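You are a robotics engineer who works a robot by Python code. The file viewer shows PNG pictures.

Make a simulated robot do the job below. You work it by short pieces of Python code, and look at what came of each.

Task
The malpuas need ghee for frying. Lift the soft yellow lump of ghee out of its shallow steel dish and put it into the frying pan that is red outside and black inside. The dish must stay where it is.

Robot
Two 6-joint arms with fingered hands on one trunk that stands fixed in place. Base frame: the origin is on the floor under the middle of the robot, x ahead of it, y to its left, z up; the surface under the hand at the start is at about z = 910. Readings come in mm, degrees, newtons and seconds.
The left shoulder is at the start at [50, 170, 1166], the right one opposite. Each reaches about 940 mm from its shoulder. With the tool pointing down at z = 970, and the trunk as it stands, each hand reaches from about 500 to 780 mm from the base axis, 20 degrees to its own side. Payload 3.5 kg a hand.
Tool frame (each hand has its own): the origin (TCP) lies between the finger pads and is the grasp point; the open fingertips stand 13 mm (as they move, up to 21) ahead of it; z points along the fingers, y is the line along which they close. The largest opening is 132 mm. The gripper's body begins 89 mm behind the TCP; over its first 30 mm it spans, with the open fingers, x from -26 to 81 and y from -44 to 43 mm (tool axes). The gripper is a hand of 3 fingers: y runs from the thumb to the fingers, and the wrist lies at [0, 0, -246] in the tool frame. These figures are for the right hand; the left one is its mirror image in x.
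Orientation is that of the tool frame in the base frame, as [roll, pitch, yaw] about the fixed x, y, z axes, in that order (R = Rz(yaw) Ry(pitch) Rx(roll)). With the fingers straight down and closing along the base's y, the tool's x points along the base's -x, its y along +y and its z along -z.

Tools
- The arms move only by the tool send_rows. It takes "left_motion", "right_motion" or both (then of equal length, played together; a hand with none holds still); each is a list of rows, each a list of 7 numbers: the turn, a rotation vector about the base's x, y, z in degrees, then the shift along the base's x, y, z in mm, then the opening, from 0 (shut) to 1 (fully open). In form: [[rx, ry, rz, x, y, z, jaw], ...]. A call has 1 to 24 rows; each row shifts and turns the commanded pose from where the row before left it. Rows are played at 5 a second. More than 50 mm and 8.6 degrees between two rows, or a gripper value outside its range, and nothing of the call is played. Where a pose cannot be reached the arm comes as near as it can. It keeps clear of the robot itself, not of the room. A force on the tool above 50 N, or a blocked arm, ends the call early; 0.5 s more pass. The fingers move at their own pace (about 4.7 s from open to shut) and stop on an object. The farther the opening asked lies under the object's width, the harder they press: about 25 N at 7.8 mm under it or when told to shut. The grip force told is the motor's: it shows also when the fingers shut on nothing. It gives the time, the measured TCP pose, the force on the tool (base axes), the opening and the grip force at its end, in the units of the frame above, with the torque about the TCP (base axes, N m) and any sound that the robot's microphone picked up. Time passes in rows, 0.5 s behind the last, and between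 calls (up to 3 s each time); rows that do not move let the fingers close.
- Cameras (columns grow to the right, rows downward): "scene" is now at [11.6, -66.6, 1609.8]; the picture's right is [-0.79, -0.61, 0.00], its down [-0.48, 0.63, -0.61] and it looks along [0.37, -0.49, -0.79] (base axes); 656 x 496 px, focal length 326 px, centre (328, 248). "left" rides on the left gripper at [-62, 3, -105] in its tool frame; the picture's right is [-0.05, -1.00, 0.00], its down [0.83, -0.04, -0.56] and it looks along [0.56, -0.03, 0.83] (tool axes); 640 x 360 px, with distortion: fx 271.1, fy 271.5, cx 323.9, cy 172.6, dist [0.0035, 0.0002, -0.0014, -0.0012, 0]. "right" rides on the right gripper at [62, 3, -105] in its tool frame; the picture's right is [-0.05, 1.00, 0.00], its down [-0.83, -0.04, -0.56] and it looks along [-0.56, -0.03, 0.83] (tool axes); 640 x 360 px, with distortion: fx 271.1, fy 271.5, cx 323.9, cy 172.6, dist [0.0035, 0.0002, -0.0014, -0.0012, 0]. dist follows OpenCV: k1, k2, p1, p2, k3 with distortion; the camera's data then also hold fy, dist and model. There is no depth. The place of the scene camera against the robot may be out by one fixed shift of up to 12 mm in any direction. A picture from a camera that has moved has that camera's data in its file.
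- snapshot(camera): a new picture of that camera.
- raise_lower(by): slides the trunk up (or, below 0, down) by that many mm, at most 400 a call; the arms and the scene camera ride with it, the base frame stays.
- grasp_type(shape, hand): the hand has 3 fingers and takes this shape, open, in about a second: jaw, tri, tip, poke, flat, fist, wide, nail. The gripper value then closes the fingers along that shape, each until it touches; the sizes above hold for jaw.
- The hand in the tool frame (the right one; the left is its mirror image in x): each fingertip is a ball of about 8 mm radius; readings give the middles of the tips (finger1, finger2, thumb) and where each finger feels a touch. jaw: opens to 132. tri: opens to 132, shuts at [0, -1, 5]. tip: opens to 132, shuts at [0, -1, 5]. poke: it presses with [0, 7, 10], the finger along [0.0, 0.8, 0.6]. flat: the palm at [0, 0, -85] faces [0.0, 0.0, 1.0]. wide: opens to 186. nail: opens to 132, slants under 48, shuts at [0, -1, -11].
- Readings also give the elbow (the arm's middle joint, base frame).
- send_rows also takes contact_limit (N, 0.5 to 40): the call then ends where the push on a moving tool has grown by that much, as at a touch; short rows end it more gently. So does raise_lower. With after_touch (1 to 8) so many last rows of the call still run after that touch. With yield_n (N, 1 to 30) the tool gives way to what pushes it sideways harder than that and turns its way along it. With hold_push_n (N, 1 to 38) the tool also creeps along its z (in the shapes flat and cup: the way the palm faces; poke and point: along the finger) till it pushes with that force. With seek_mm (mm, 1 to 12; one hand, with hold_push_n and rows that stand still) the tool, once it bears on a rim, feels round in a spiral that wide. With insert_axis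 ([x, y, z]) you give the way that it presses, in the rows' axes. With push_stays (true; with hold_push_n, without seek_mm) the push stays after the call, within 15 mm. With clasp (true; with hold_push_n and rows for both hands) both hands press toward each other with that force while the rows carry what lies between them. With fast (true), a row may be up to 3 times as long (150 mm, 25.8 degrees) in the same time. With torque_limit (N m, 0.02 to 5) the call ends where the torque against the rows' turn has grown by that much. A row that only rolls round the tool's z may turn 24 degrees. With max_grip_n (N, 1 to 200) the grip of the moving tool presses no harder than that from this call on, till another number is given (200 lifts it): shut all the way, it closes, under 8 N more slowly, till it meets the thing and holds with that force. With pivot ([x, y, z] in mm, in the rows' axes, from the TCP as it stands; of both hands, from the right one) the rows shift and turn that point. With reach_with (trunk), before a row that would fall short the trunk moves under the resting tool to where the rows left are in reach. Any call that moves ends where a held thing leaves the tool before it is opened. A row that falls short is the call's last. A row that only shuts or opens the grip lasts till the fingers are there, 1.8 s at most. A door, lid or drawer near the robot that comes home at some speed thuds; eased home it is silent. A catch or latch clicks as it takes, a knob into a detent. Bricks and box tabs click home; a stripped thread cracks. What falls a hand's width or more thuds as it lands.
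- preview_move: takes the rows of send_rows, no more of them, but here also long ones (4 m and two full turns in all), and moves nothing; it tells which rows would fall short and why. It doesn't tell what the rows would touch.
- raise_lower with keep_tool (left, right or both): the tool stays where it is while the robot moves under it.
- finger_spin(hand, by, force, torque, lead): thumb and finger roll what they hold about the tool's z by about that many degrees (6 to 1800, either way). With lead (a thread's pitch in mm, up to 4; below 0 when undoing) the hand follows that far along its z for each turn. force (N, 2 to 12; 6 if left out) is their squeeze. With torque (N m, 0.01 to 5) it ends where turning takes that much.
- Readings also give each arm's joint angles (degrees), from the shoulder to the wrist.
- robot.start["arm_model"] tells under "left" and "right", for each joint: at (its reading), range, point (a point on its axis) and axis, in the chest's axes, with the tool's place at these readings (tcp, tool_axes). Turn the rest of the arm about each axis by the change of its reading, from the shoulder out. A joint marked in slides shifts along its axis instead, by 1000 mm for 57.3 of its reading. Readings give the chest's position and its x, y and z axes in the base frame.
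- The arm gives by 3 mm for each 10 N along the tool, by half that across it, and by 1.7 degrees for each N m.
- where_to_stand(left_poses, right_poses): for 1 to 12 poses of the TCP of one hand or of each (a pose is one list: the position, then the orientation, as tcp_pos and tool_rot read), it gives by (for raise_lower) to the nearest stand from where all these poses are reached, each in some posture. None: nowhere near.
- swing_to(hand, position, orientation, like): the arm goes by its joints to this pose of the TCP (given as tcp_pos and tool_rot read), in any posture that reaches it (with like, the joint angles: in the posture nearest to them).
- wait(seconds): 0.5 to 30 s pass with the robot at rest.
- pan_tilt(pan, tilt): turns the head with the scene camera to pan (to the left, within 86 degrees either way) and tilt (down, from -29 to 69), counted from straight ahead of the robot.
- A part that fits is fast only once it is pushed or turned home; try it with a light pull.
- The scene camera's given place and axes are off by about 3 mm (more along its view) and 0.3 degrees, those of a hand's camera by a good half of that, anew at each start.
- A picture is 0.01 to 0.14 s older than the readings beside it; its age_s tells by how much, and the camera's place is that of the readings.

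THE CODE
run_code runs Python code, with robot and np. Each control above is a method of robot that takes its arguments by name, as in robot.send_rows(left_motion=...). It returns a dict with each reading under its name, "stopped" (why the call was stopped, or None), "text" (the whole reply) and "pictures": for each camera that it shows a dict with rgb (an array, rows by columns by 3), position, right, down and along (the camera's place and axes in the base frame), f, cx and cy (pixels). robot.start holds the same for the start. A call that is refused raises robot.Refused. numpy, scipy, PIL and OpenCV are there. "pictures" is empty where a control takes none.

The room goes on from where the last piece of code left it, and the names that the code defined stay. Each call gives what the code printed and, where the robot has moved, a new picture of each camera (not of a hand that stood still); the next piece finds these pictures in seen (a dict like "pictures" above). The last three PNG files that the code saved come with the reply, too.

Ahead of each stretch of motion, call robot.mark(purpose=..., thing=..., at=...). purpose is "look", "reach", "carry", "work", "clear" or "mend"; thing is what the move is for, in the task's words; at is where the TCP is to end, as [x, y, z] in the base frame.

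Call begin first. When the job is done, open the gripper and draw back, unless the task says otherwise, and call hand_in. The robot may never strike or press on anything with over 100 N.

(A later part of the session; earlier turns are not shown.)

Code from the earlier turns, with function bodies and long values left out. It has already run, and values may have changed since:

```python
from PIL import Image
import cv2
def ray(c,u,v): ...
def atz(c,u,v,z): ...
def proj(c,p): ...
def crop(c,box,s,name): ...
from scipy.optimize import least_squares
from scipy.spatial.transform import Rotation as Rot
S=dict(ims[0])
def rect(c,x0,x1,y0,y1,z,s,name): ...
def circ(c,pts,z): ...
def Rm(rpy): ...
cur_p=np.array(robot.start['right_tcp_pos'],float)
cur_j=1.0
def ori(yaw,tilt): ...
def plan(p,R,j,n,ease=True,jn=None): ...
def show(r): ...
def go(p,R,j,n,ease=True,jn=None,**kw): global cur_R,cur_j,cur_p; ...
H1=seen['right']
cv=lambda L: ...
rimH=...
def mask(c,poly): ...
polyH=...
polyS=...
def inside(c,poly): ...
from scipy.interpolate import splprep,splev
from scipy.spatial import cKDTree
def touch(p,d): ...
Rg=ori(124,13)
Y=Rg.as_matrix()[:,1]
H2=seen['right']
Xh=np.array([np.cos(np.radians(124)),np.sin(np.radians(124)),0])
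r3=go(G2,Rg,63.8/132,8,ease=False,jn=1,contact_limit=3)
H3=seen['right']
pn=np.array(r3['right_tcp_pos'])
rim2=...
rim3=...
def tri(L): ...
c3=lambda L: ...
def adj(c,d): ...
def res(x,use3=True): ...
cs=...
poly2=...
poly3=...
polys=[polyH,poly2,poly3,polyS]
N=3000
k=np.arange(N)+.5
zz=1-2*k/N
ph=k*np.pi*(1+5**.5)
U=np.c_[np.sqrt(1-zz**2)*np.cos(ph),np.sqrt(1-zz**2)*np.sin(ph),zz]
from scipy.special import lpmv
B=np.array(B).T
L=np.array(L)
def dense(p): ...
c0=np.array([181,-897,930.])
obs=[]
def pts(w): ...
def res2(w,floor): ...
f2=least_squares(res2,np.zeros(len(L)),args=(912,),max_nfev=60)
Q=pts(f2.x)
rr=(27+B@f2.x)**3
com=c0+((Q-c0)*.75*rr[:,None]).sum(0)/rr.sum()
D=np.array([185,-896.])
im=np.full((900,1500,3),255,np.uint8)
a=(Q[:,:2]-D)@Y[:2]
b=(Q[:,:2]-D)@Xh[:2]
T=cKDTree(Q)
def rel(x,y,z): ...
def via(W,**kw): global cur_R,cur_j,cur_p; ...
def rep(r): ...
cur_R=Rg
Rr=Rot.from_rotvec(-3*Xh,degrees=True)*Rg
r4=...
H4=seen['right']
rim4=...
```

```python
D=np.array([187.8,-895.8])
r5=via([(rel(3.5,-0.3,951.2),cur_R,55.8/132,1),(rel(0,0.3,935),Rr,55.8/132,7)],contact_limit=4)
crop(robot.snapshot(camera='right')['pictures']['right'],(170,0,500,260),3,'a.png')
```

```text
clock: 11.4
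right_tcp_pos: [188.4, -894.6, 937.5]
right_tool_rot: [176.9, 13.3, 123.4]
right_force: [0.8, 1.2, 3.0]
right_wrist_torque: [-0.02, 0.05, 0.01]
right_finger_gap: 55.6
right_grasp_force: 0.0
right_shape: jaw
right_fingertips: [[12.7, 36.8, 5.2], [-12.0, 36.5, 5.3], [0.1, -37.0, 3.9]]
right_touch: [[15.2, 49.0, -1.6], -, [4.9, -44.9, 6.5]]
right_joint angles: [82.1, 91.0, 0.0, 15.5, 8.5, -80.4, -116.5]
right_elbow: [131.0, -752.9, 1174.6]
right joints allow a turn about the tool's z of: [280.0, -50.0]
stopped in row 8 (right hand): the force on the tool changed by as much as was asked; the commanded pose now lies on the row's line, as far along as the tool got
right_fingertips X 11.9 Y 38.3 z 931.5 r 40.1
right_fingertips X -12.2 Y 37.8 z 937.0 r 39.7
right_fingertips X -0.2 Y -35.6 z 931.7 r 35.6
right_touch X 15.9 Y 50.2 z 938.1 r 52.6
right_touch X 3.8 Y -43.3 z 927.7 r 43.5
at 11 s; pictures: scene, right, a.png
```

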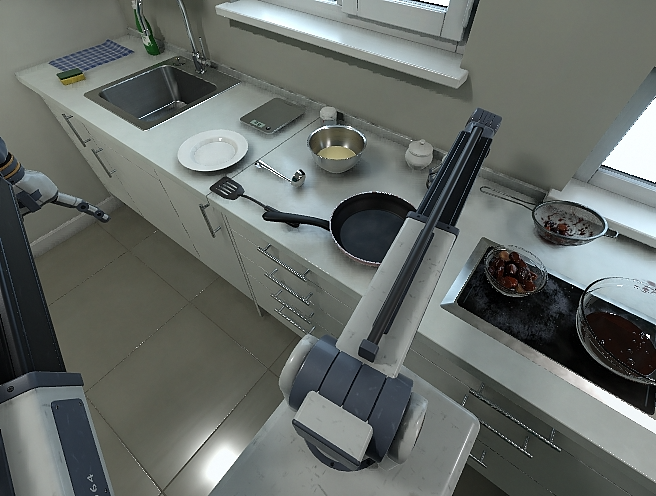

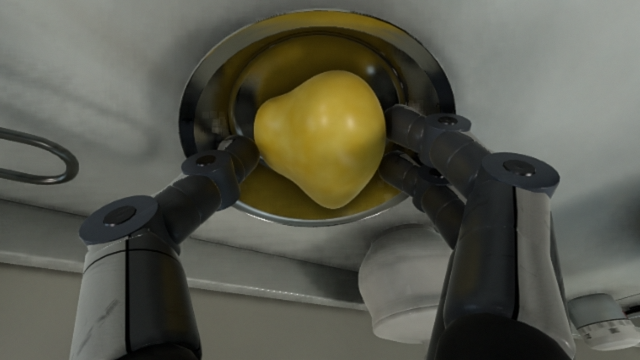

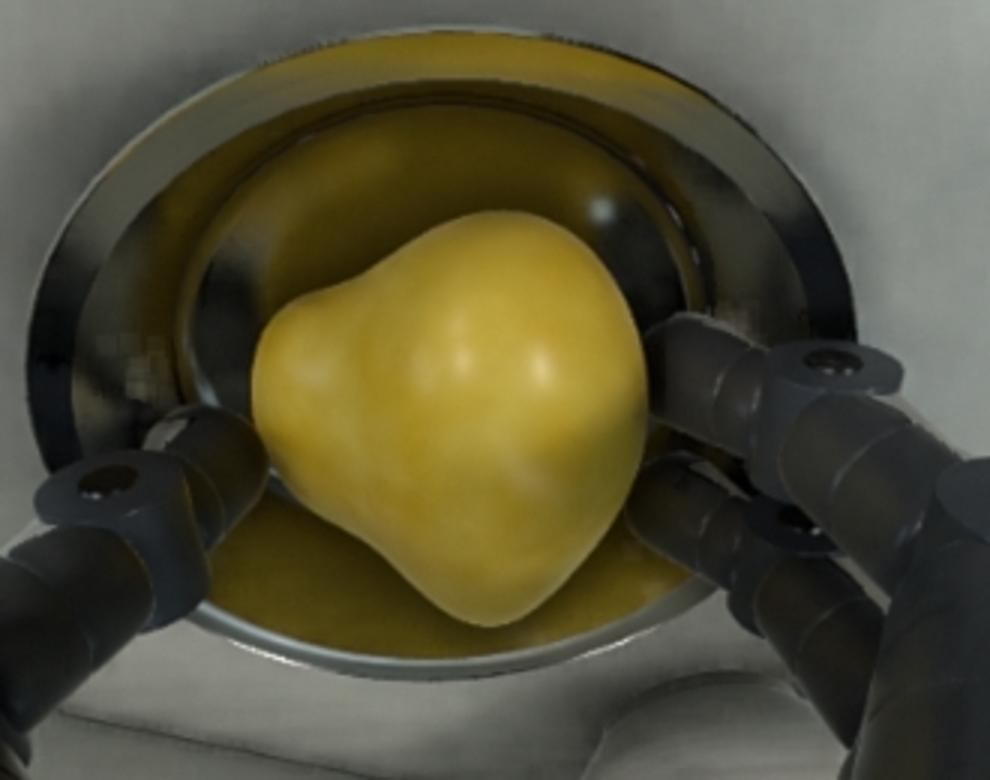

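```python
r6=via([(cur_p,cur_R,44/132,7)],max_grip_n=4)
crop(robot.snapshot(camera='right')['pictures']['right'],(170,0,500,260),3,'a.png')
```

```text
clock: 13.4
right_tcp_pos: [186.3, -896.4, 937.3]
right_tool_rot: [176.9, 13.3, 123.4]
right_force: [-0.3, -0.2, -0.1]
right_mean force: [0.1, 0.11, 0.84]
right_wrist_torque: [-0.03, 0.03, -0.01]
right_finger_gap: 49.0
right_grasp_force: 4.1
right_shape: jaw
right_fingertips: [[12.2, 33.6, 4.6], [-12.1, 30.7, 4.5], [-0.4, -34.2, 4.6]]
right_joint angles: [82.1, 91.0, 0.0, 15.5, 8.6, -80.4, -116.5]
right_elbow: [132.2, -755.8, 1178.2]
right joints allow a turn about the tool's z of: [280.0, -50.0]
right_fingertips X 11.2 Y 32.3 z 931.8 r 34.2
right_fingertips X -12.4 Y 29.2 z 937.3 r 31.7
right_fingertips X -1.2 Y -35.5 z 931.1 r 35.5
at 13 s; pictures: scene, right, a.png
```

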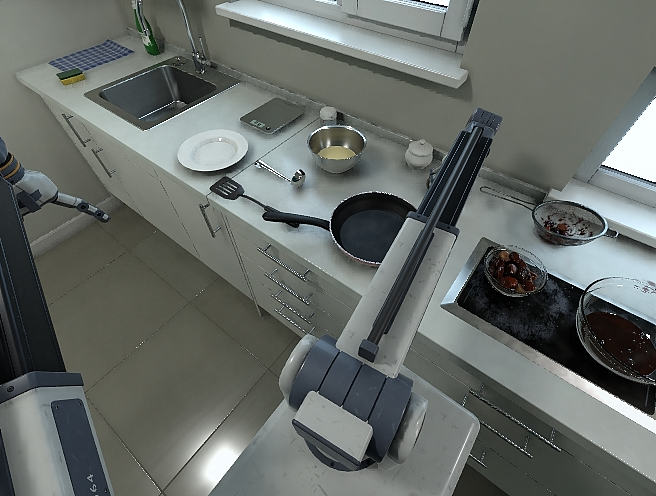

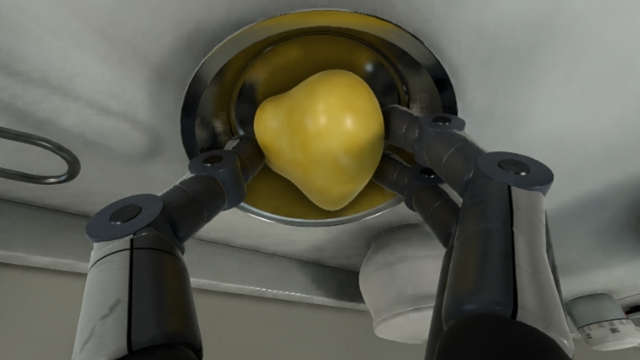

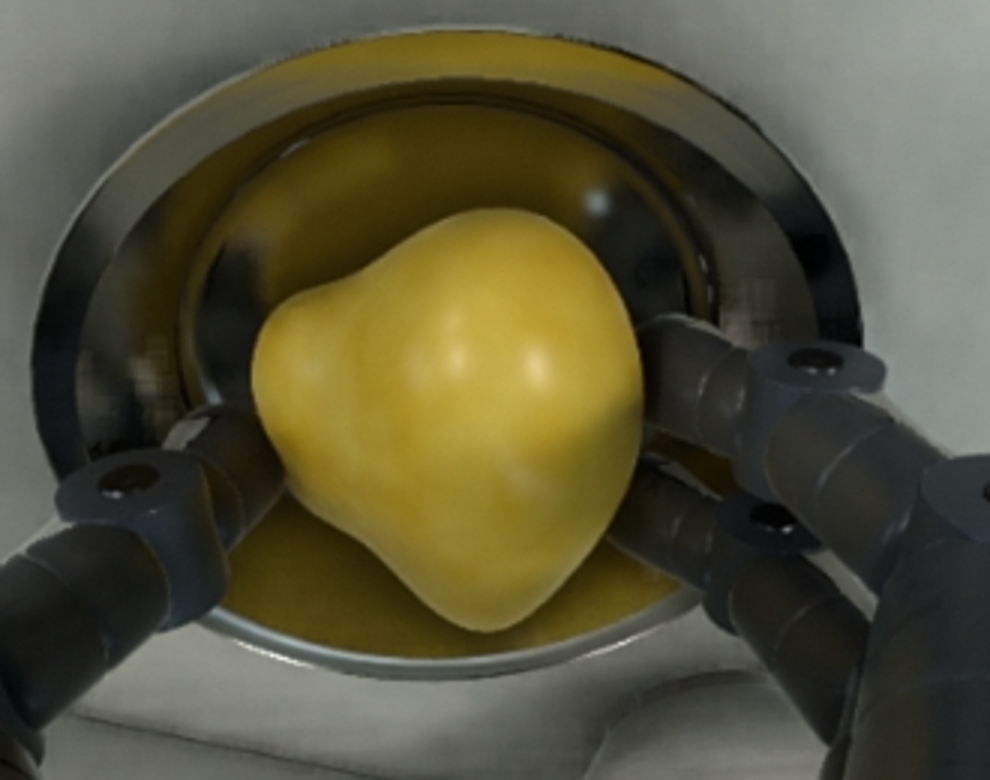

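```python
robot.mark(purpose='carry',thing='lump of ghee',at=[258,-617,942])
def go(p,R,j,n,ease=True,jn=None,**kw):
    global cur_p,cur_R,cur_j
    r=robot.send_rows(right_motion=plan(p,R,j,n,ease,jn),**kw)
    if r['stopped']: cur_p=np.array(r['right_tcp_pos'],float); cur_R=Rm(r['right_tool_rot'])
    else: cur_p=np.array(p,float); cur_R=R
    cur_j=j
    rep(r); return r
r7=go(cur_p+[0,6,70],cur_R,cur_j,9)
crop(robot.snapshot(camera='right')['pictures']['right'],(170,0,500,260),3,'a.png')
```

```text
clock: 15.5
right_tcp_pos: [188.4, -889.0, 1006.4]
right_tool_rot: [176.9, 13.3, 123.4]
right_force: [0.3, -0.2, -0.7]
right_wrist_torque: [-0.01, 0.04, 0.03]
right_finger_gap: 47.9
right_grasp_force: 3.7
right_shape: jaw
right_fingertips: [[12.2, 32.3, 5.1], [-12.1, 30.7, 4.5], [-0.8, -32.5, 4.2]]
right_joint angles: [82.0, 96.9, 0.0, 15.5, 8.5, -86.2, -115.6]
right_elbow: [131.0, -750.9, 1241.0]
right joints allow a turn about the tool's z of: [280.0, -50.0]
right_fingertips X 16.1 Y 36.9 z 1000.3 r 40.3
right_fingertips X -7.4 Y 35.1 z 1006.4 r 35.8
right_fingertips X 3.5 Y -27.9 z 1000.8 r 28.2
at 16 s; pictures: scene, right, a.png
```

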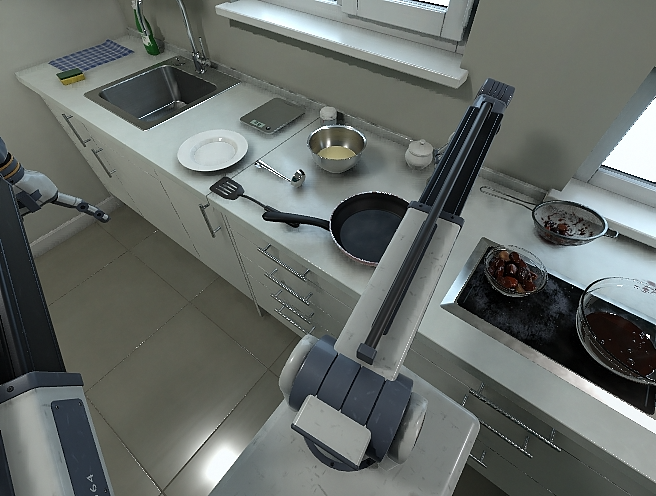

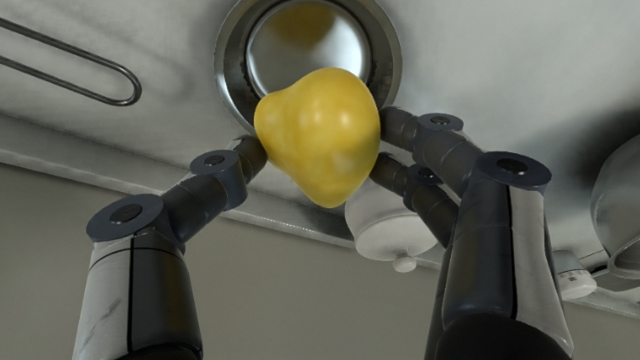

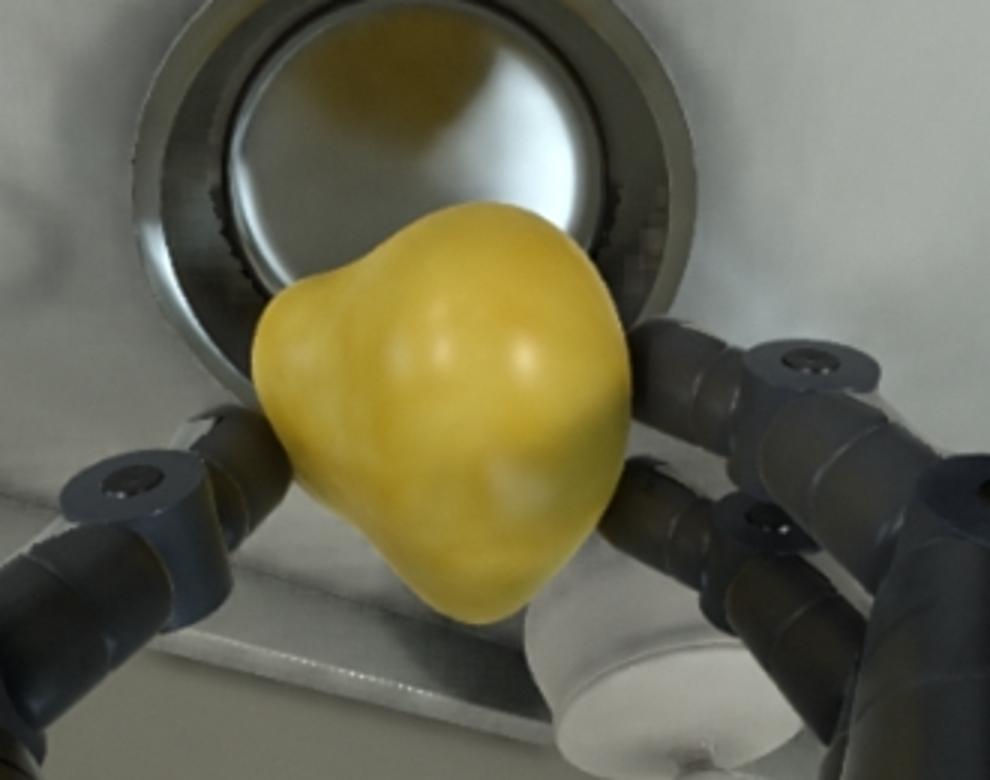

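```python
p0=cur_p.copy(); p3=np.array([258,-620,953.]); p1=p0+[30,130,8]; p2=np.array([258,-620,1030.])
n=16; t=np.linspace(0,1,n+1); s=(3*t**2-2*t**3)[:,None]
Pth=(1-s)**3*p0+3*s*(1-s)**2*p1+3*s**2*(1-s)*p2+s**3*p3
Rp=Rm([178,10,124]); rv=(Rp*cur_R.inv()).as_rotvec(degrees=True)
rows=[[*map(float,rv*ds),*map(float,d),cur_j] for d,ds in zip(np.diff(Pth,axis=0),np.diff(s[:,0]))]
print(Pth.round()); pv=robot.preview_move(right_motion=rows)['text']; print(pv)
if pv.startswith('every row'):
    r8=robot.send_rows(right_motion=rows); cur_p=p3; cur_R=Rp; rep(r8)
```

```text
[[ 188. -889. 1008.]
 [ 189. -884. 1008.]
 [ 192. -872. 1009.]
 [ 197. -853. 1010.]
 [ 203. -828. 1011.]
 [ 210. -799. 1013.]
 [ 218. -767. 1014.]
 [ 226. -736. 1014.]
 [ 234. -706. 1012.]
 [ 242. -679. 1008.]
 [ 248. -657. 1002.]
 [ 252. -641.  993.]
 [ 255. -630.  983.]
 [ 257. -623.  972.]
 [ 258. -621.  962.]
 [ 258. -620.  956.]
 [ 258. -620.  953.]]
every row is in reach
right fingertips at the last pose, as now bent (base frame): [[278.0, -594.0, 946.0], [290.0, -614.0, 950.0], [230.0, -640.0, 947.0]]
clock: 19.0
right_tcp_pos: [258.5, -620.4, 953.7]
right_tool_rot: [177.5, 10.3, 123.4]
right_force: [-0.5, -0.1, -1.1]
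right_wrist_torque: [-0.01, 0.0, 0.01]
right_finger_gap: 47.4
right_grasp_force: 3.9
right_shape: jaw
right_fingertips: [[12.2, 32.3, 5.1], [-12.4, 30.1, 5.1], [-0.3, -32.8, 4.1]]
right_joint angles: [67.4, 94.0, 0.0, 2.0, 4.3, -84.2, -101.2]
right_elbow: [183.7, -499.0, 1191.7]
right joints allow a turn about the tool's z of: [270.0, -70.0]
right_fingertips X 199.8 Y 245.2 z 947.9 r 316.3
right_fingertips X 175.6 Y 242.8 z 952.2 r 299.6
right_fingertips X 187.8 Y 180.0 z 948.3 r 260.2
at 19 s; pictures: scene, right
```

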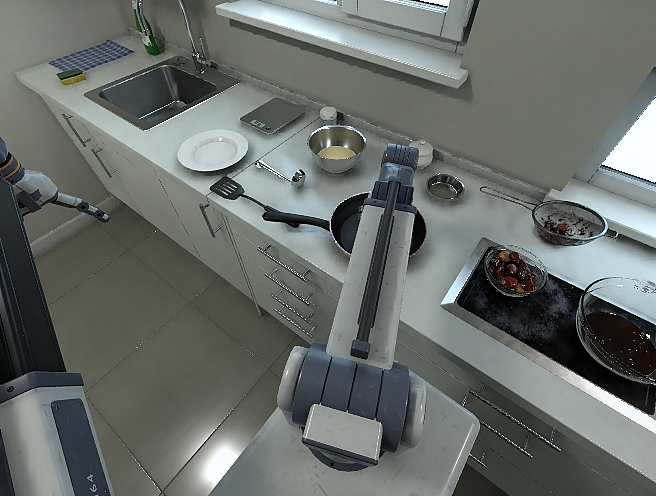

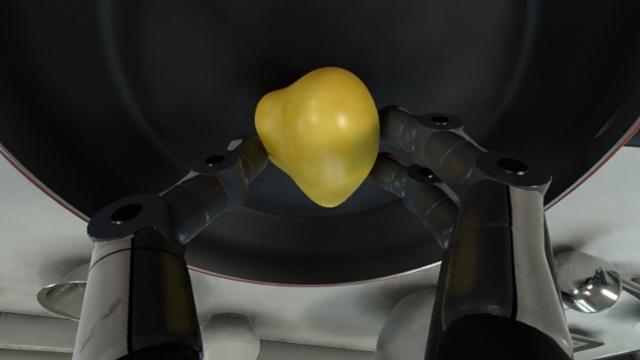

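```python
r9=via([([258,-620,938],cur_R,cur_j,6)],contact_limit=2)
```

```text
clock: 20.9
right_tcp_pos: [257.8, -620.3, 941.7]
right_tool_rot: [177.5, 10.3, 123.4]
right_force: [0.5, -0.5, 0.3]
right_wrist_torque: [-0.01, 0.03, 0.0]
right_finger_gap: 46.6
right_grasp_force: 4.2
right_shape: jaw
right_fingertips: [[12.2, 32.3, 5.1], [-12.4, 30.1, 5.1], [-0.3, -32.8, 4.1]]
right_joint angles: [67.4, 92.5, 0.0, 1.9, 4.3, -82.8, -101.3]
right_elbow: [186.4, -494.8, 1181.0]
right joints allow a turn about the tool's z of: [270.0, -70.0]
stopped in row 6 (right hand): the force on the tool changed by as much as was asked; the commanded pose now lies on the row's line, as far along as the tool got
right_fingertips X 200.3 Y 244.7 z 935.9 r 316.2
right_fingertips X 176.1 Y 242.2 z 940.2 r 299.5
right_fingertips X 188.3 Y 179.5 z 936.3 r 260.2
at 21 s; pictures: scene, right
```

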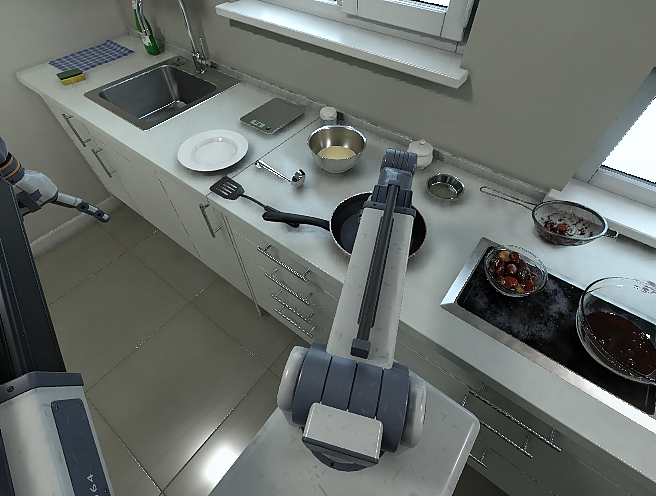

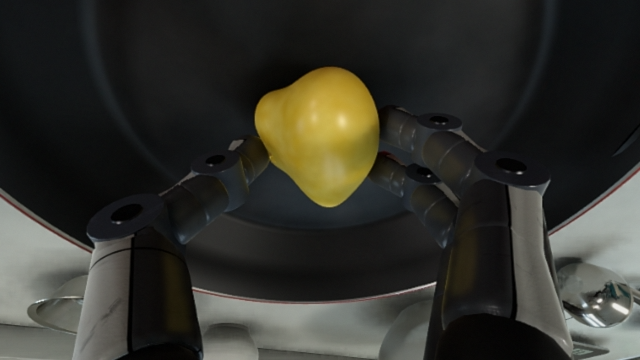

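```python
end=cur_p+[0,5,150]
robot.mark(purpose='clear',thing='lump of ghee',at=end.tolist())
cur_j=84/132
rows=[[0,0,0,0,0,0,cur_j]]+plan(end,cur_R,1.0,9)
print(robot.preview_move(right_motion=rows)['text'])
r10=robot.send_rows(right_motion=rows); rep(r10)
S3=robot.snapshot(camera='scene')['pictures']['scene']
a=np.array(Image.fromarray(S['rgb'].astype(np.uint8)).crop((320,130,520,280)).resize((800,600),Image.BICUBIC))
b=np.array(Image.fromarray(S3['rgb']).crop((320,130,520,280)).resize((800,600),Image.BICUBIC))
Image.fromarray(np.hstack([a,b])).save('a.png')
```

```text
every row is in reach
right fingertips at the last pose, as now bent (base frame): [[278.0, -589.0, 1084.0], [289.0, -609.0, 1088.0], [231.0, -634.0, 1085.0]]
clock: 24.5
right_tcp_pos: [255.0, -615.0, 1090.7]
right_tool_rot: [177.7, 9.8, 123.5]
right_force: [1.2, 0.1, -0.1]
right_wrist_torque: [0.01, 0.05, 0.01]
right_finger_gap: 131.8
right_grasp_force: 0.1
right_shape: jaw
right_fingertips: [[12.1, 73.8, 5.1], [-12.4, 73.7, 4.9], [0.0, -75.1, 4.0]]
right_joint angles: [67.2, 110.7, 0.0, 3.4, 4.2, -101.3, -99.7]
right_elbow: [188.4, -498.7, 1299.0]
right joints allow a turn about the tool's z of: [270.0, -70.0]
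right_fingertips X 206.1 Y 286.8 z 1086.5 r 353.2
right_fingertips X 182.0 Y 286.5 z 1090.9 r 339.4
right_fingertips X 194.7 Y 137.8 z 1083.8 r 238.5
at 24 s; pictures: scene, right, a.png
```

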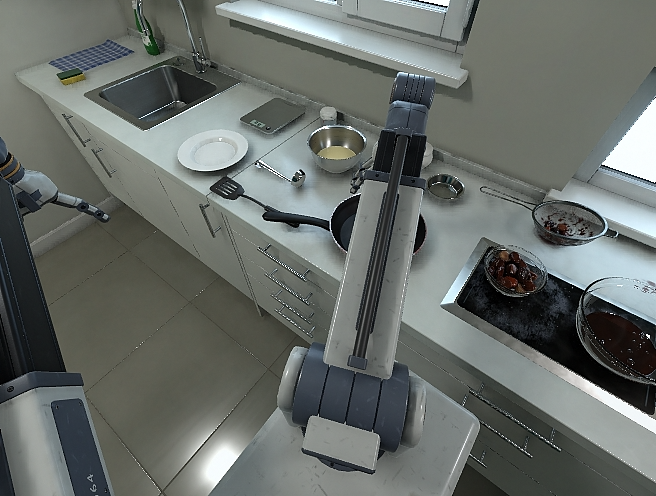

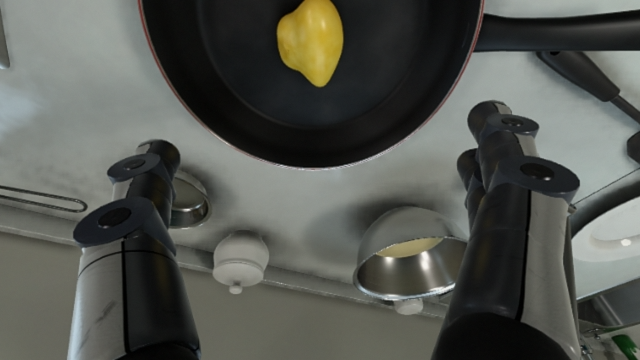

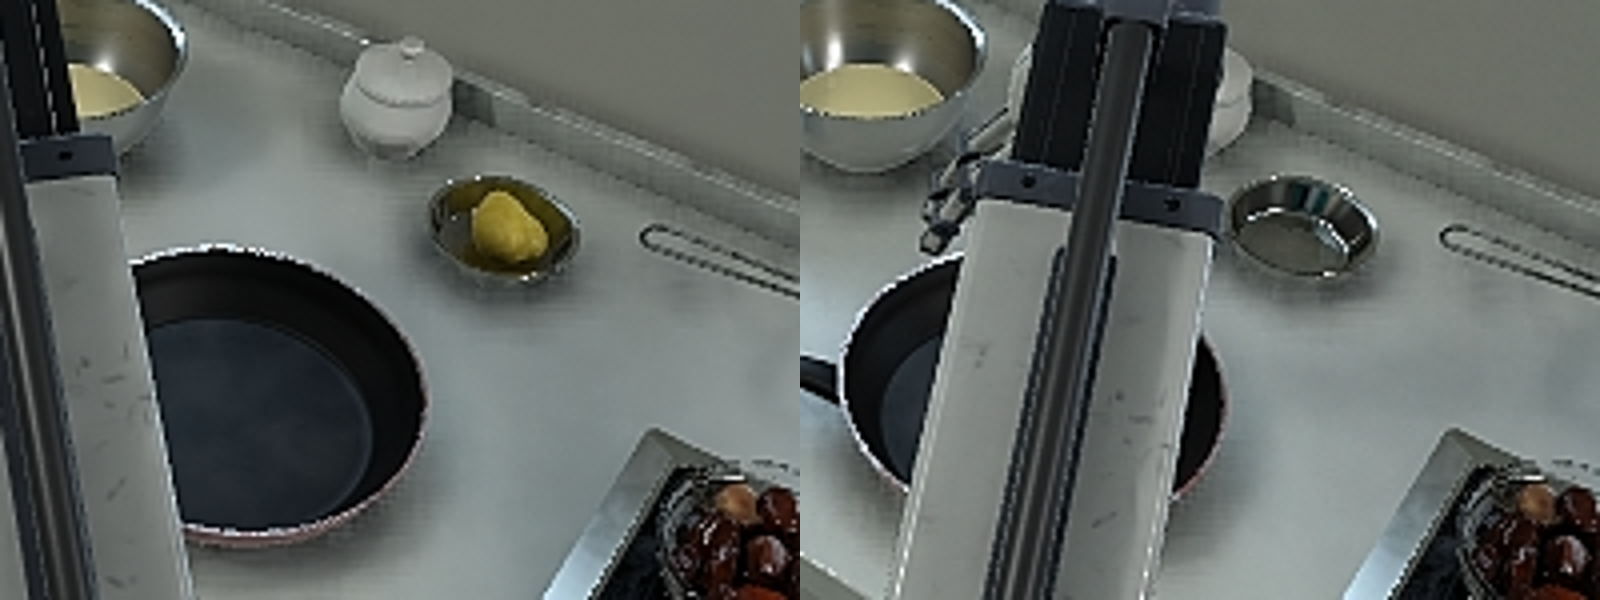

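Request:
hand_in()

```text
Handed in.
```

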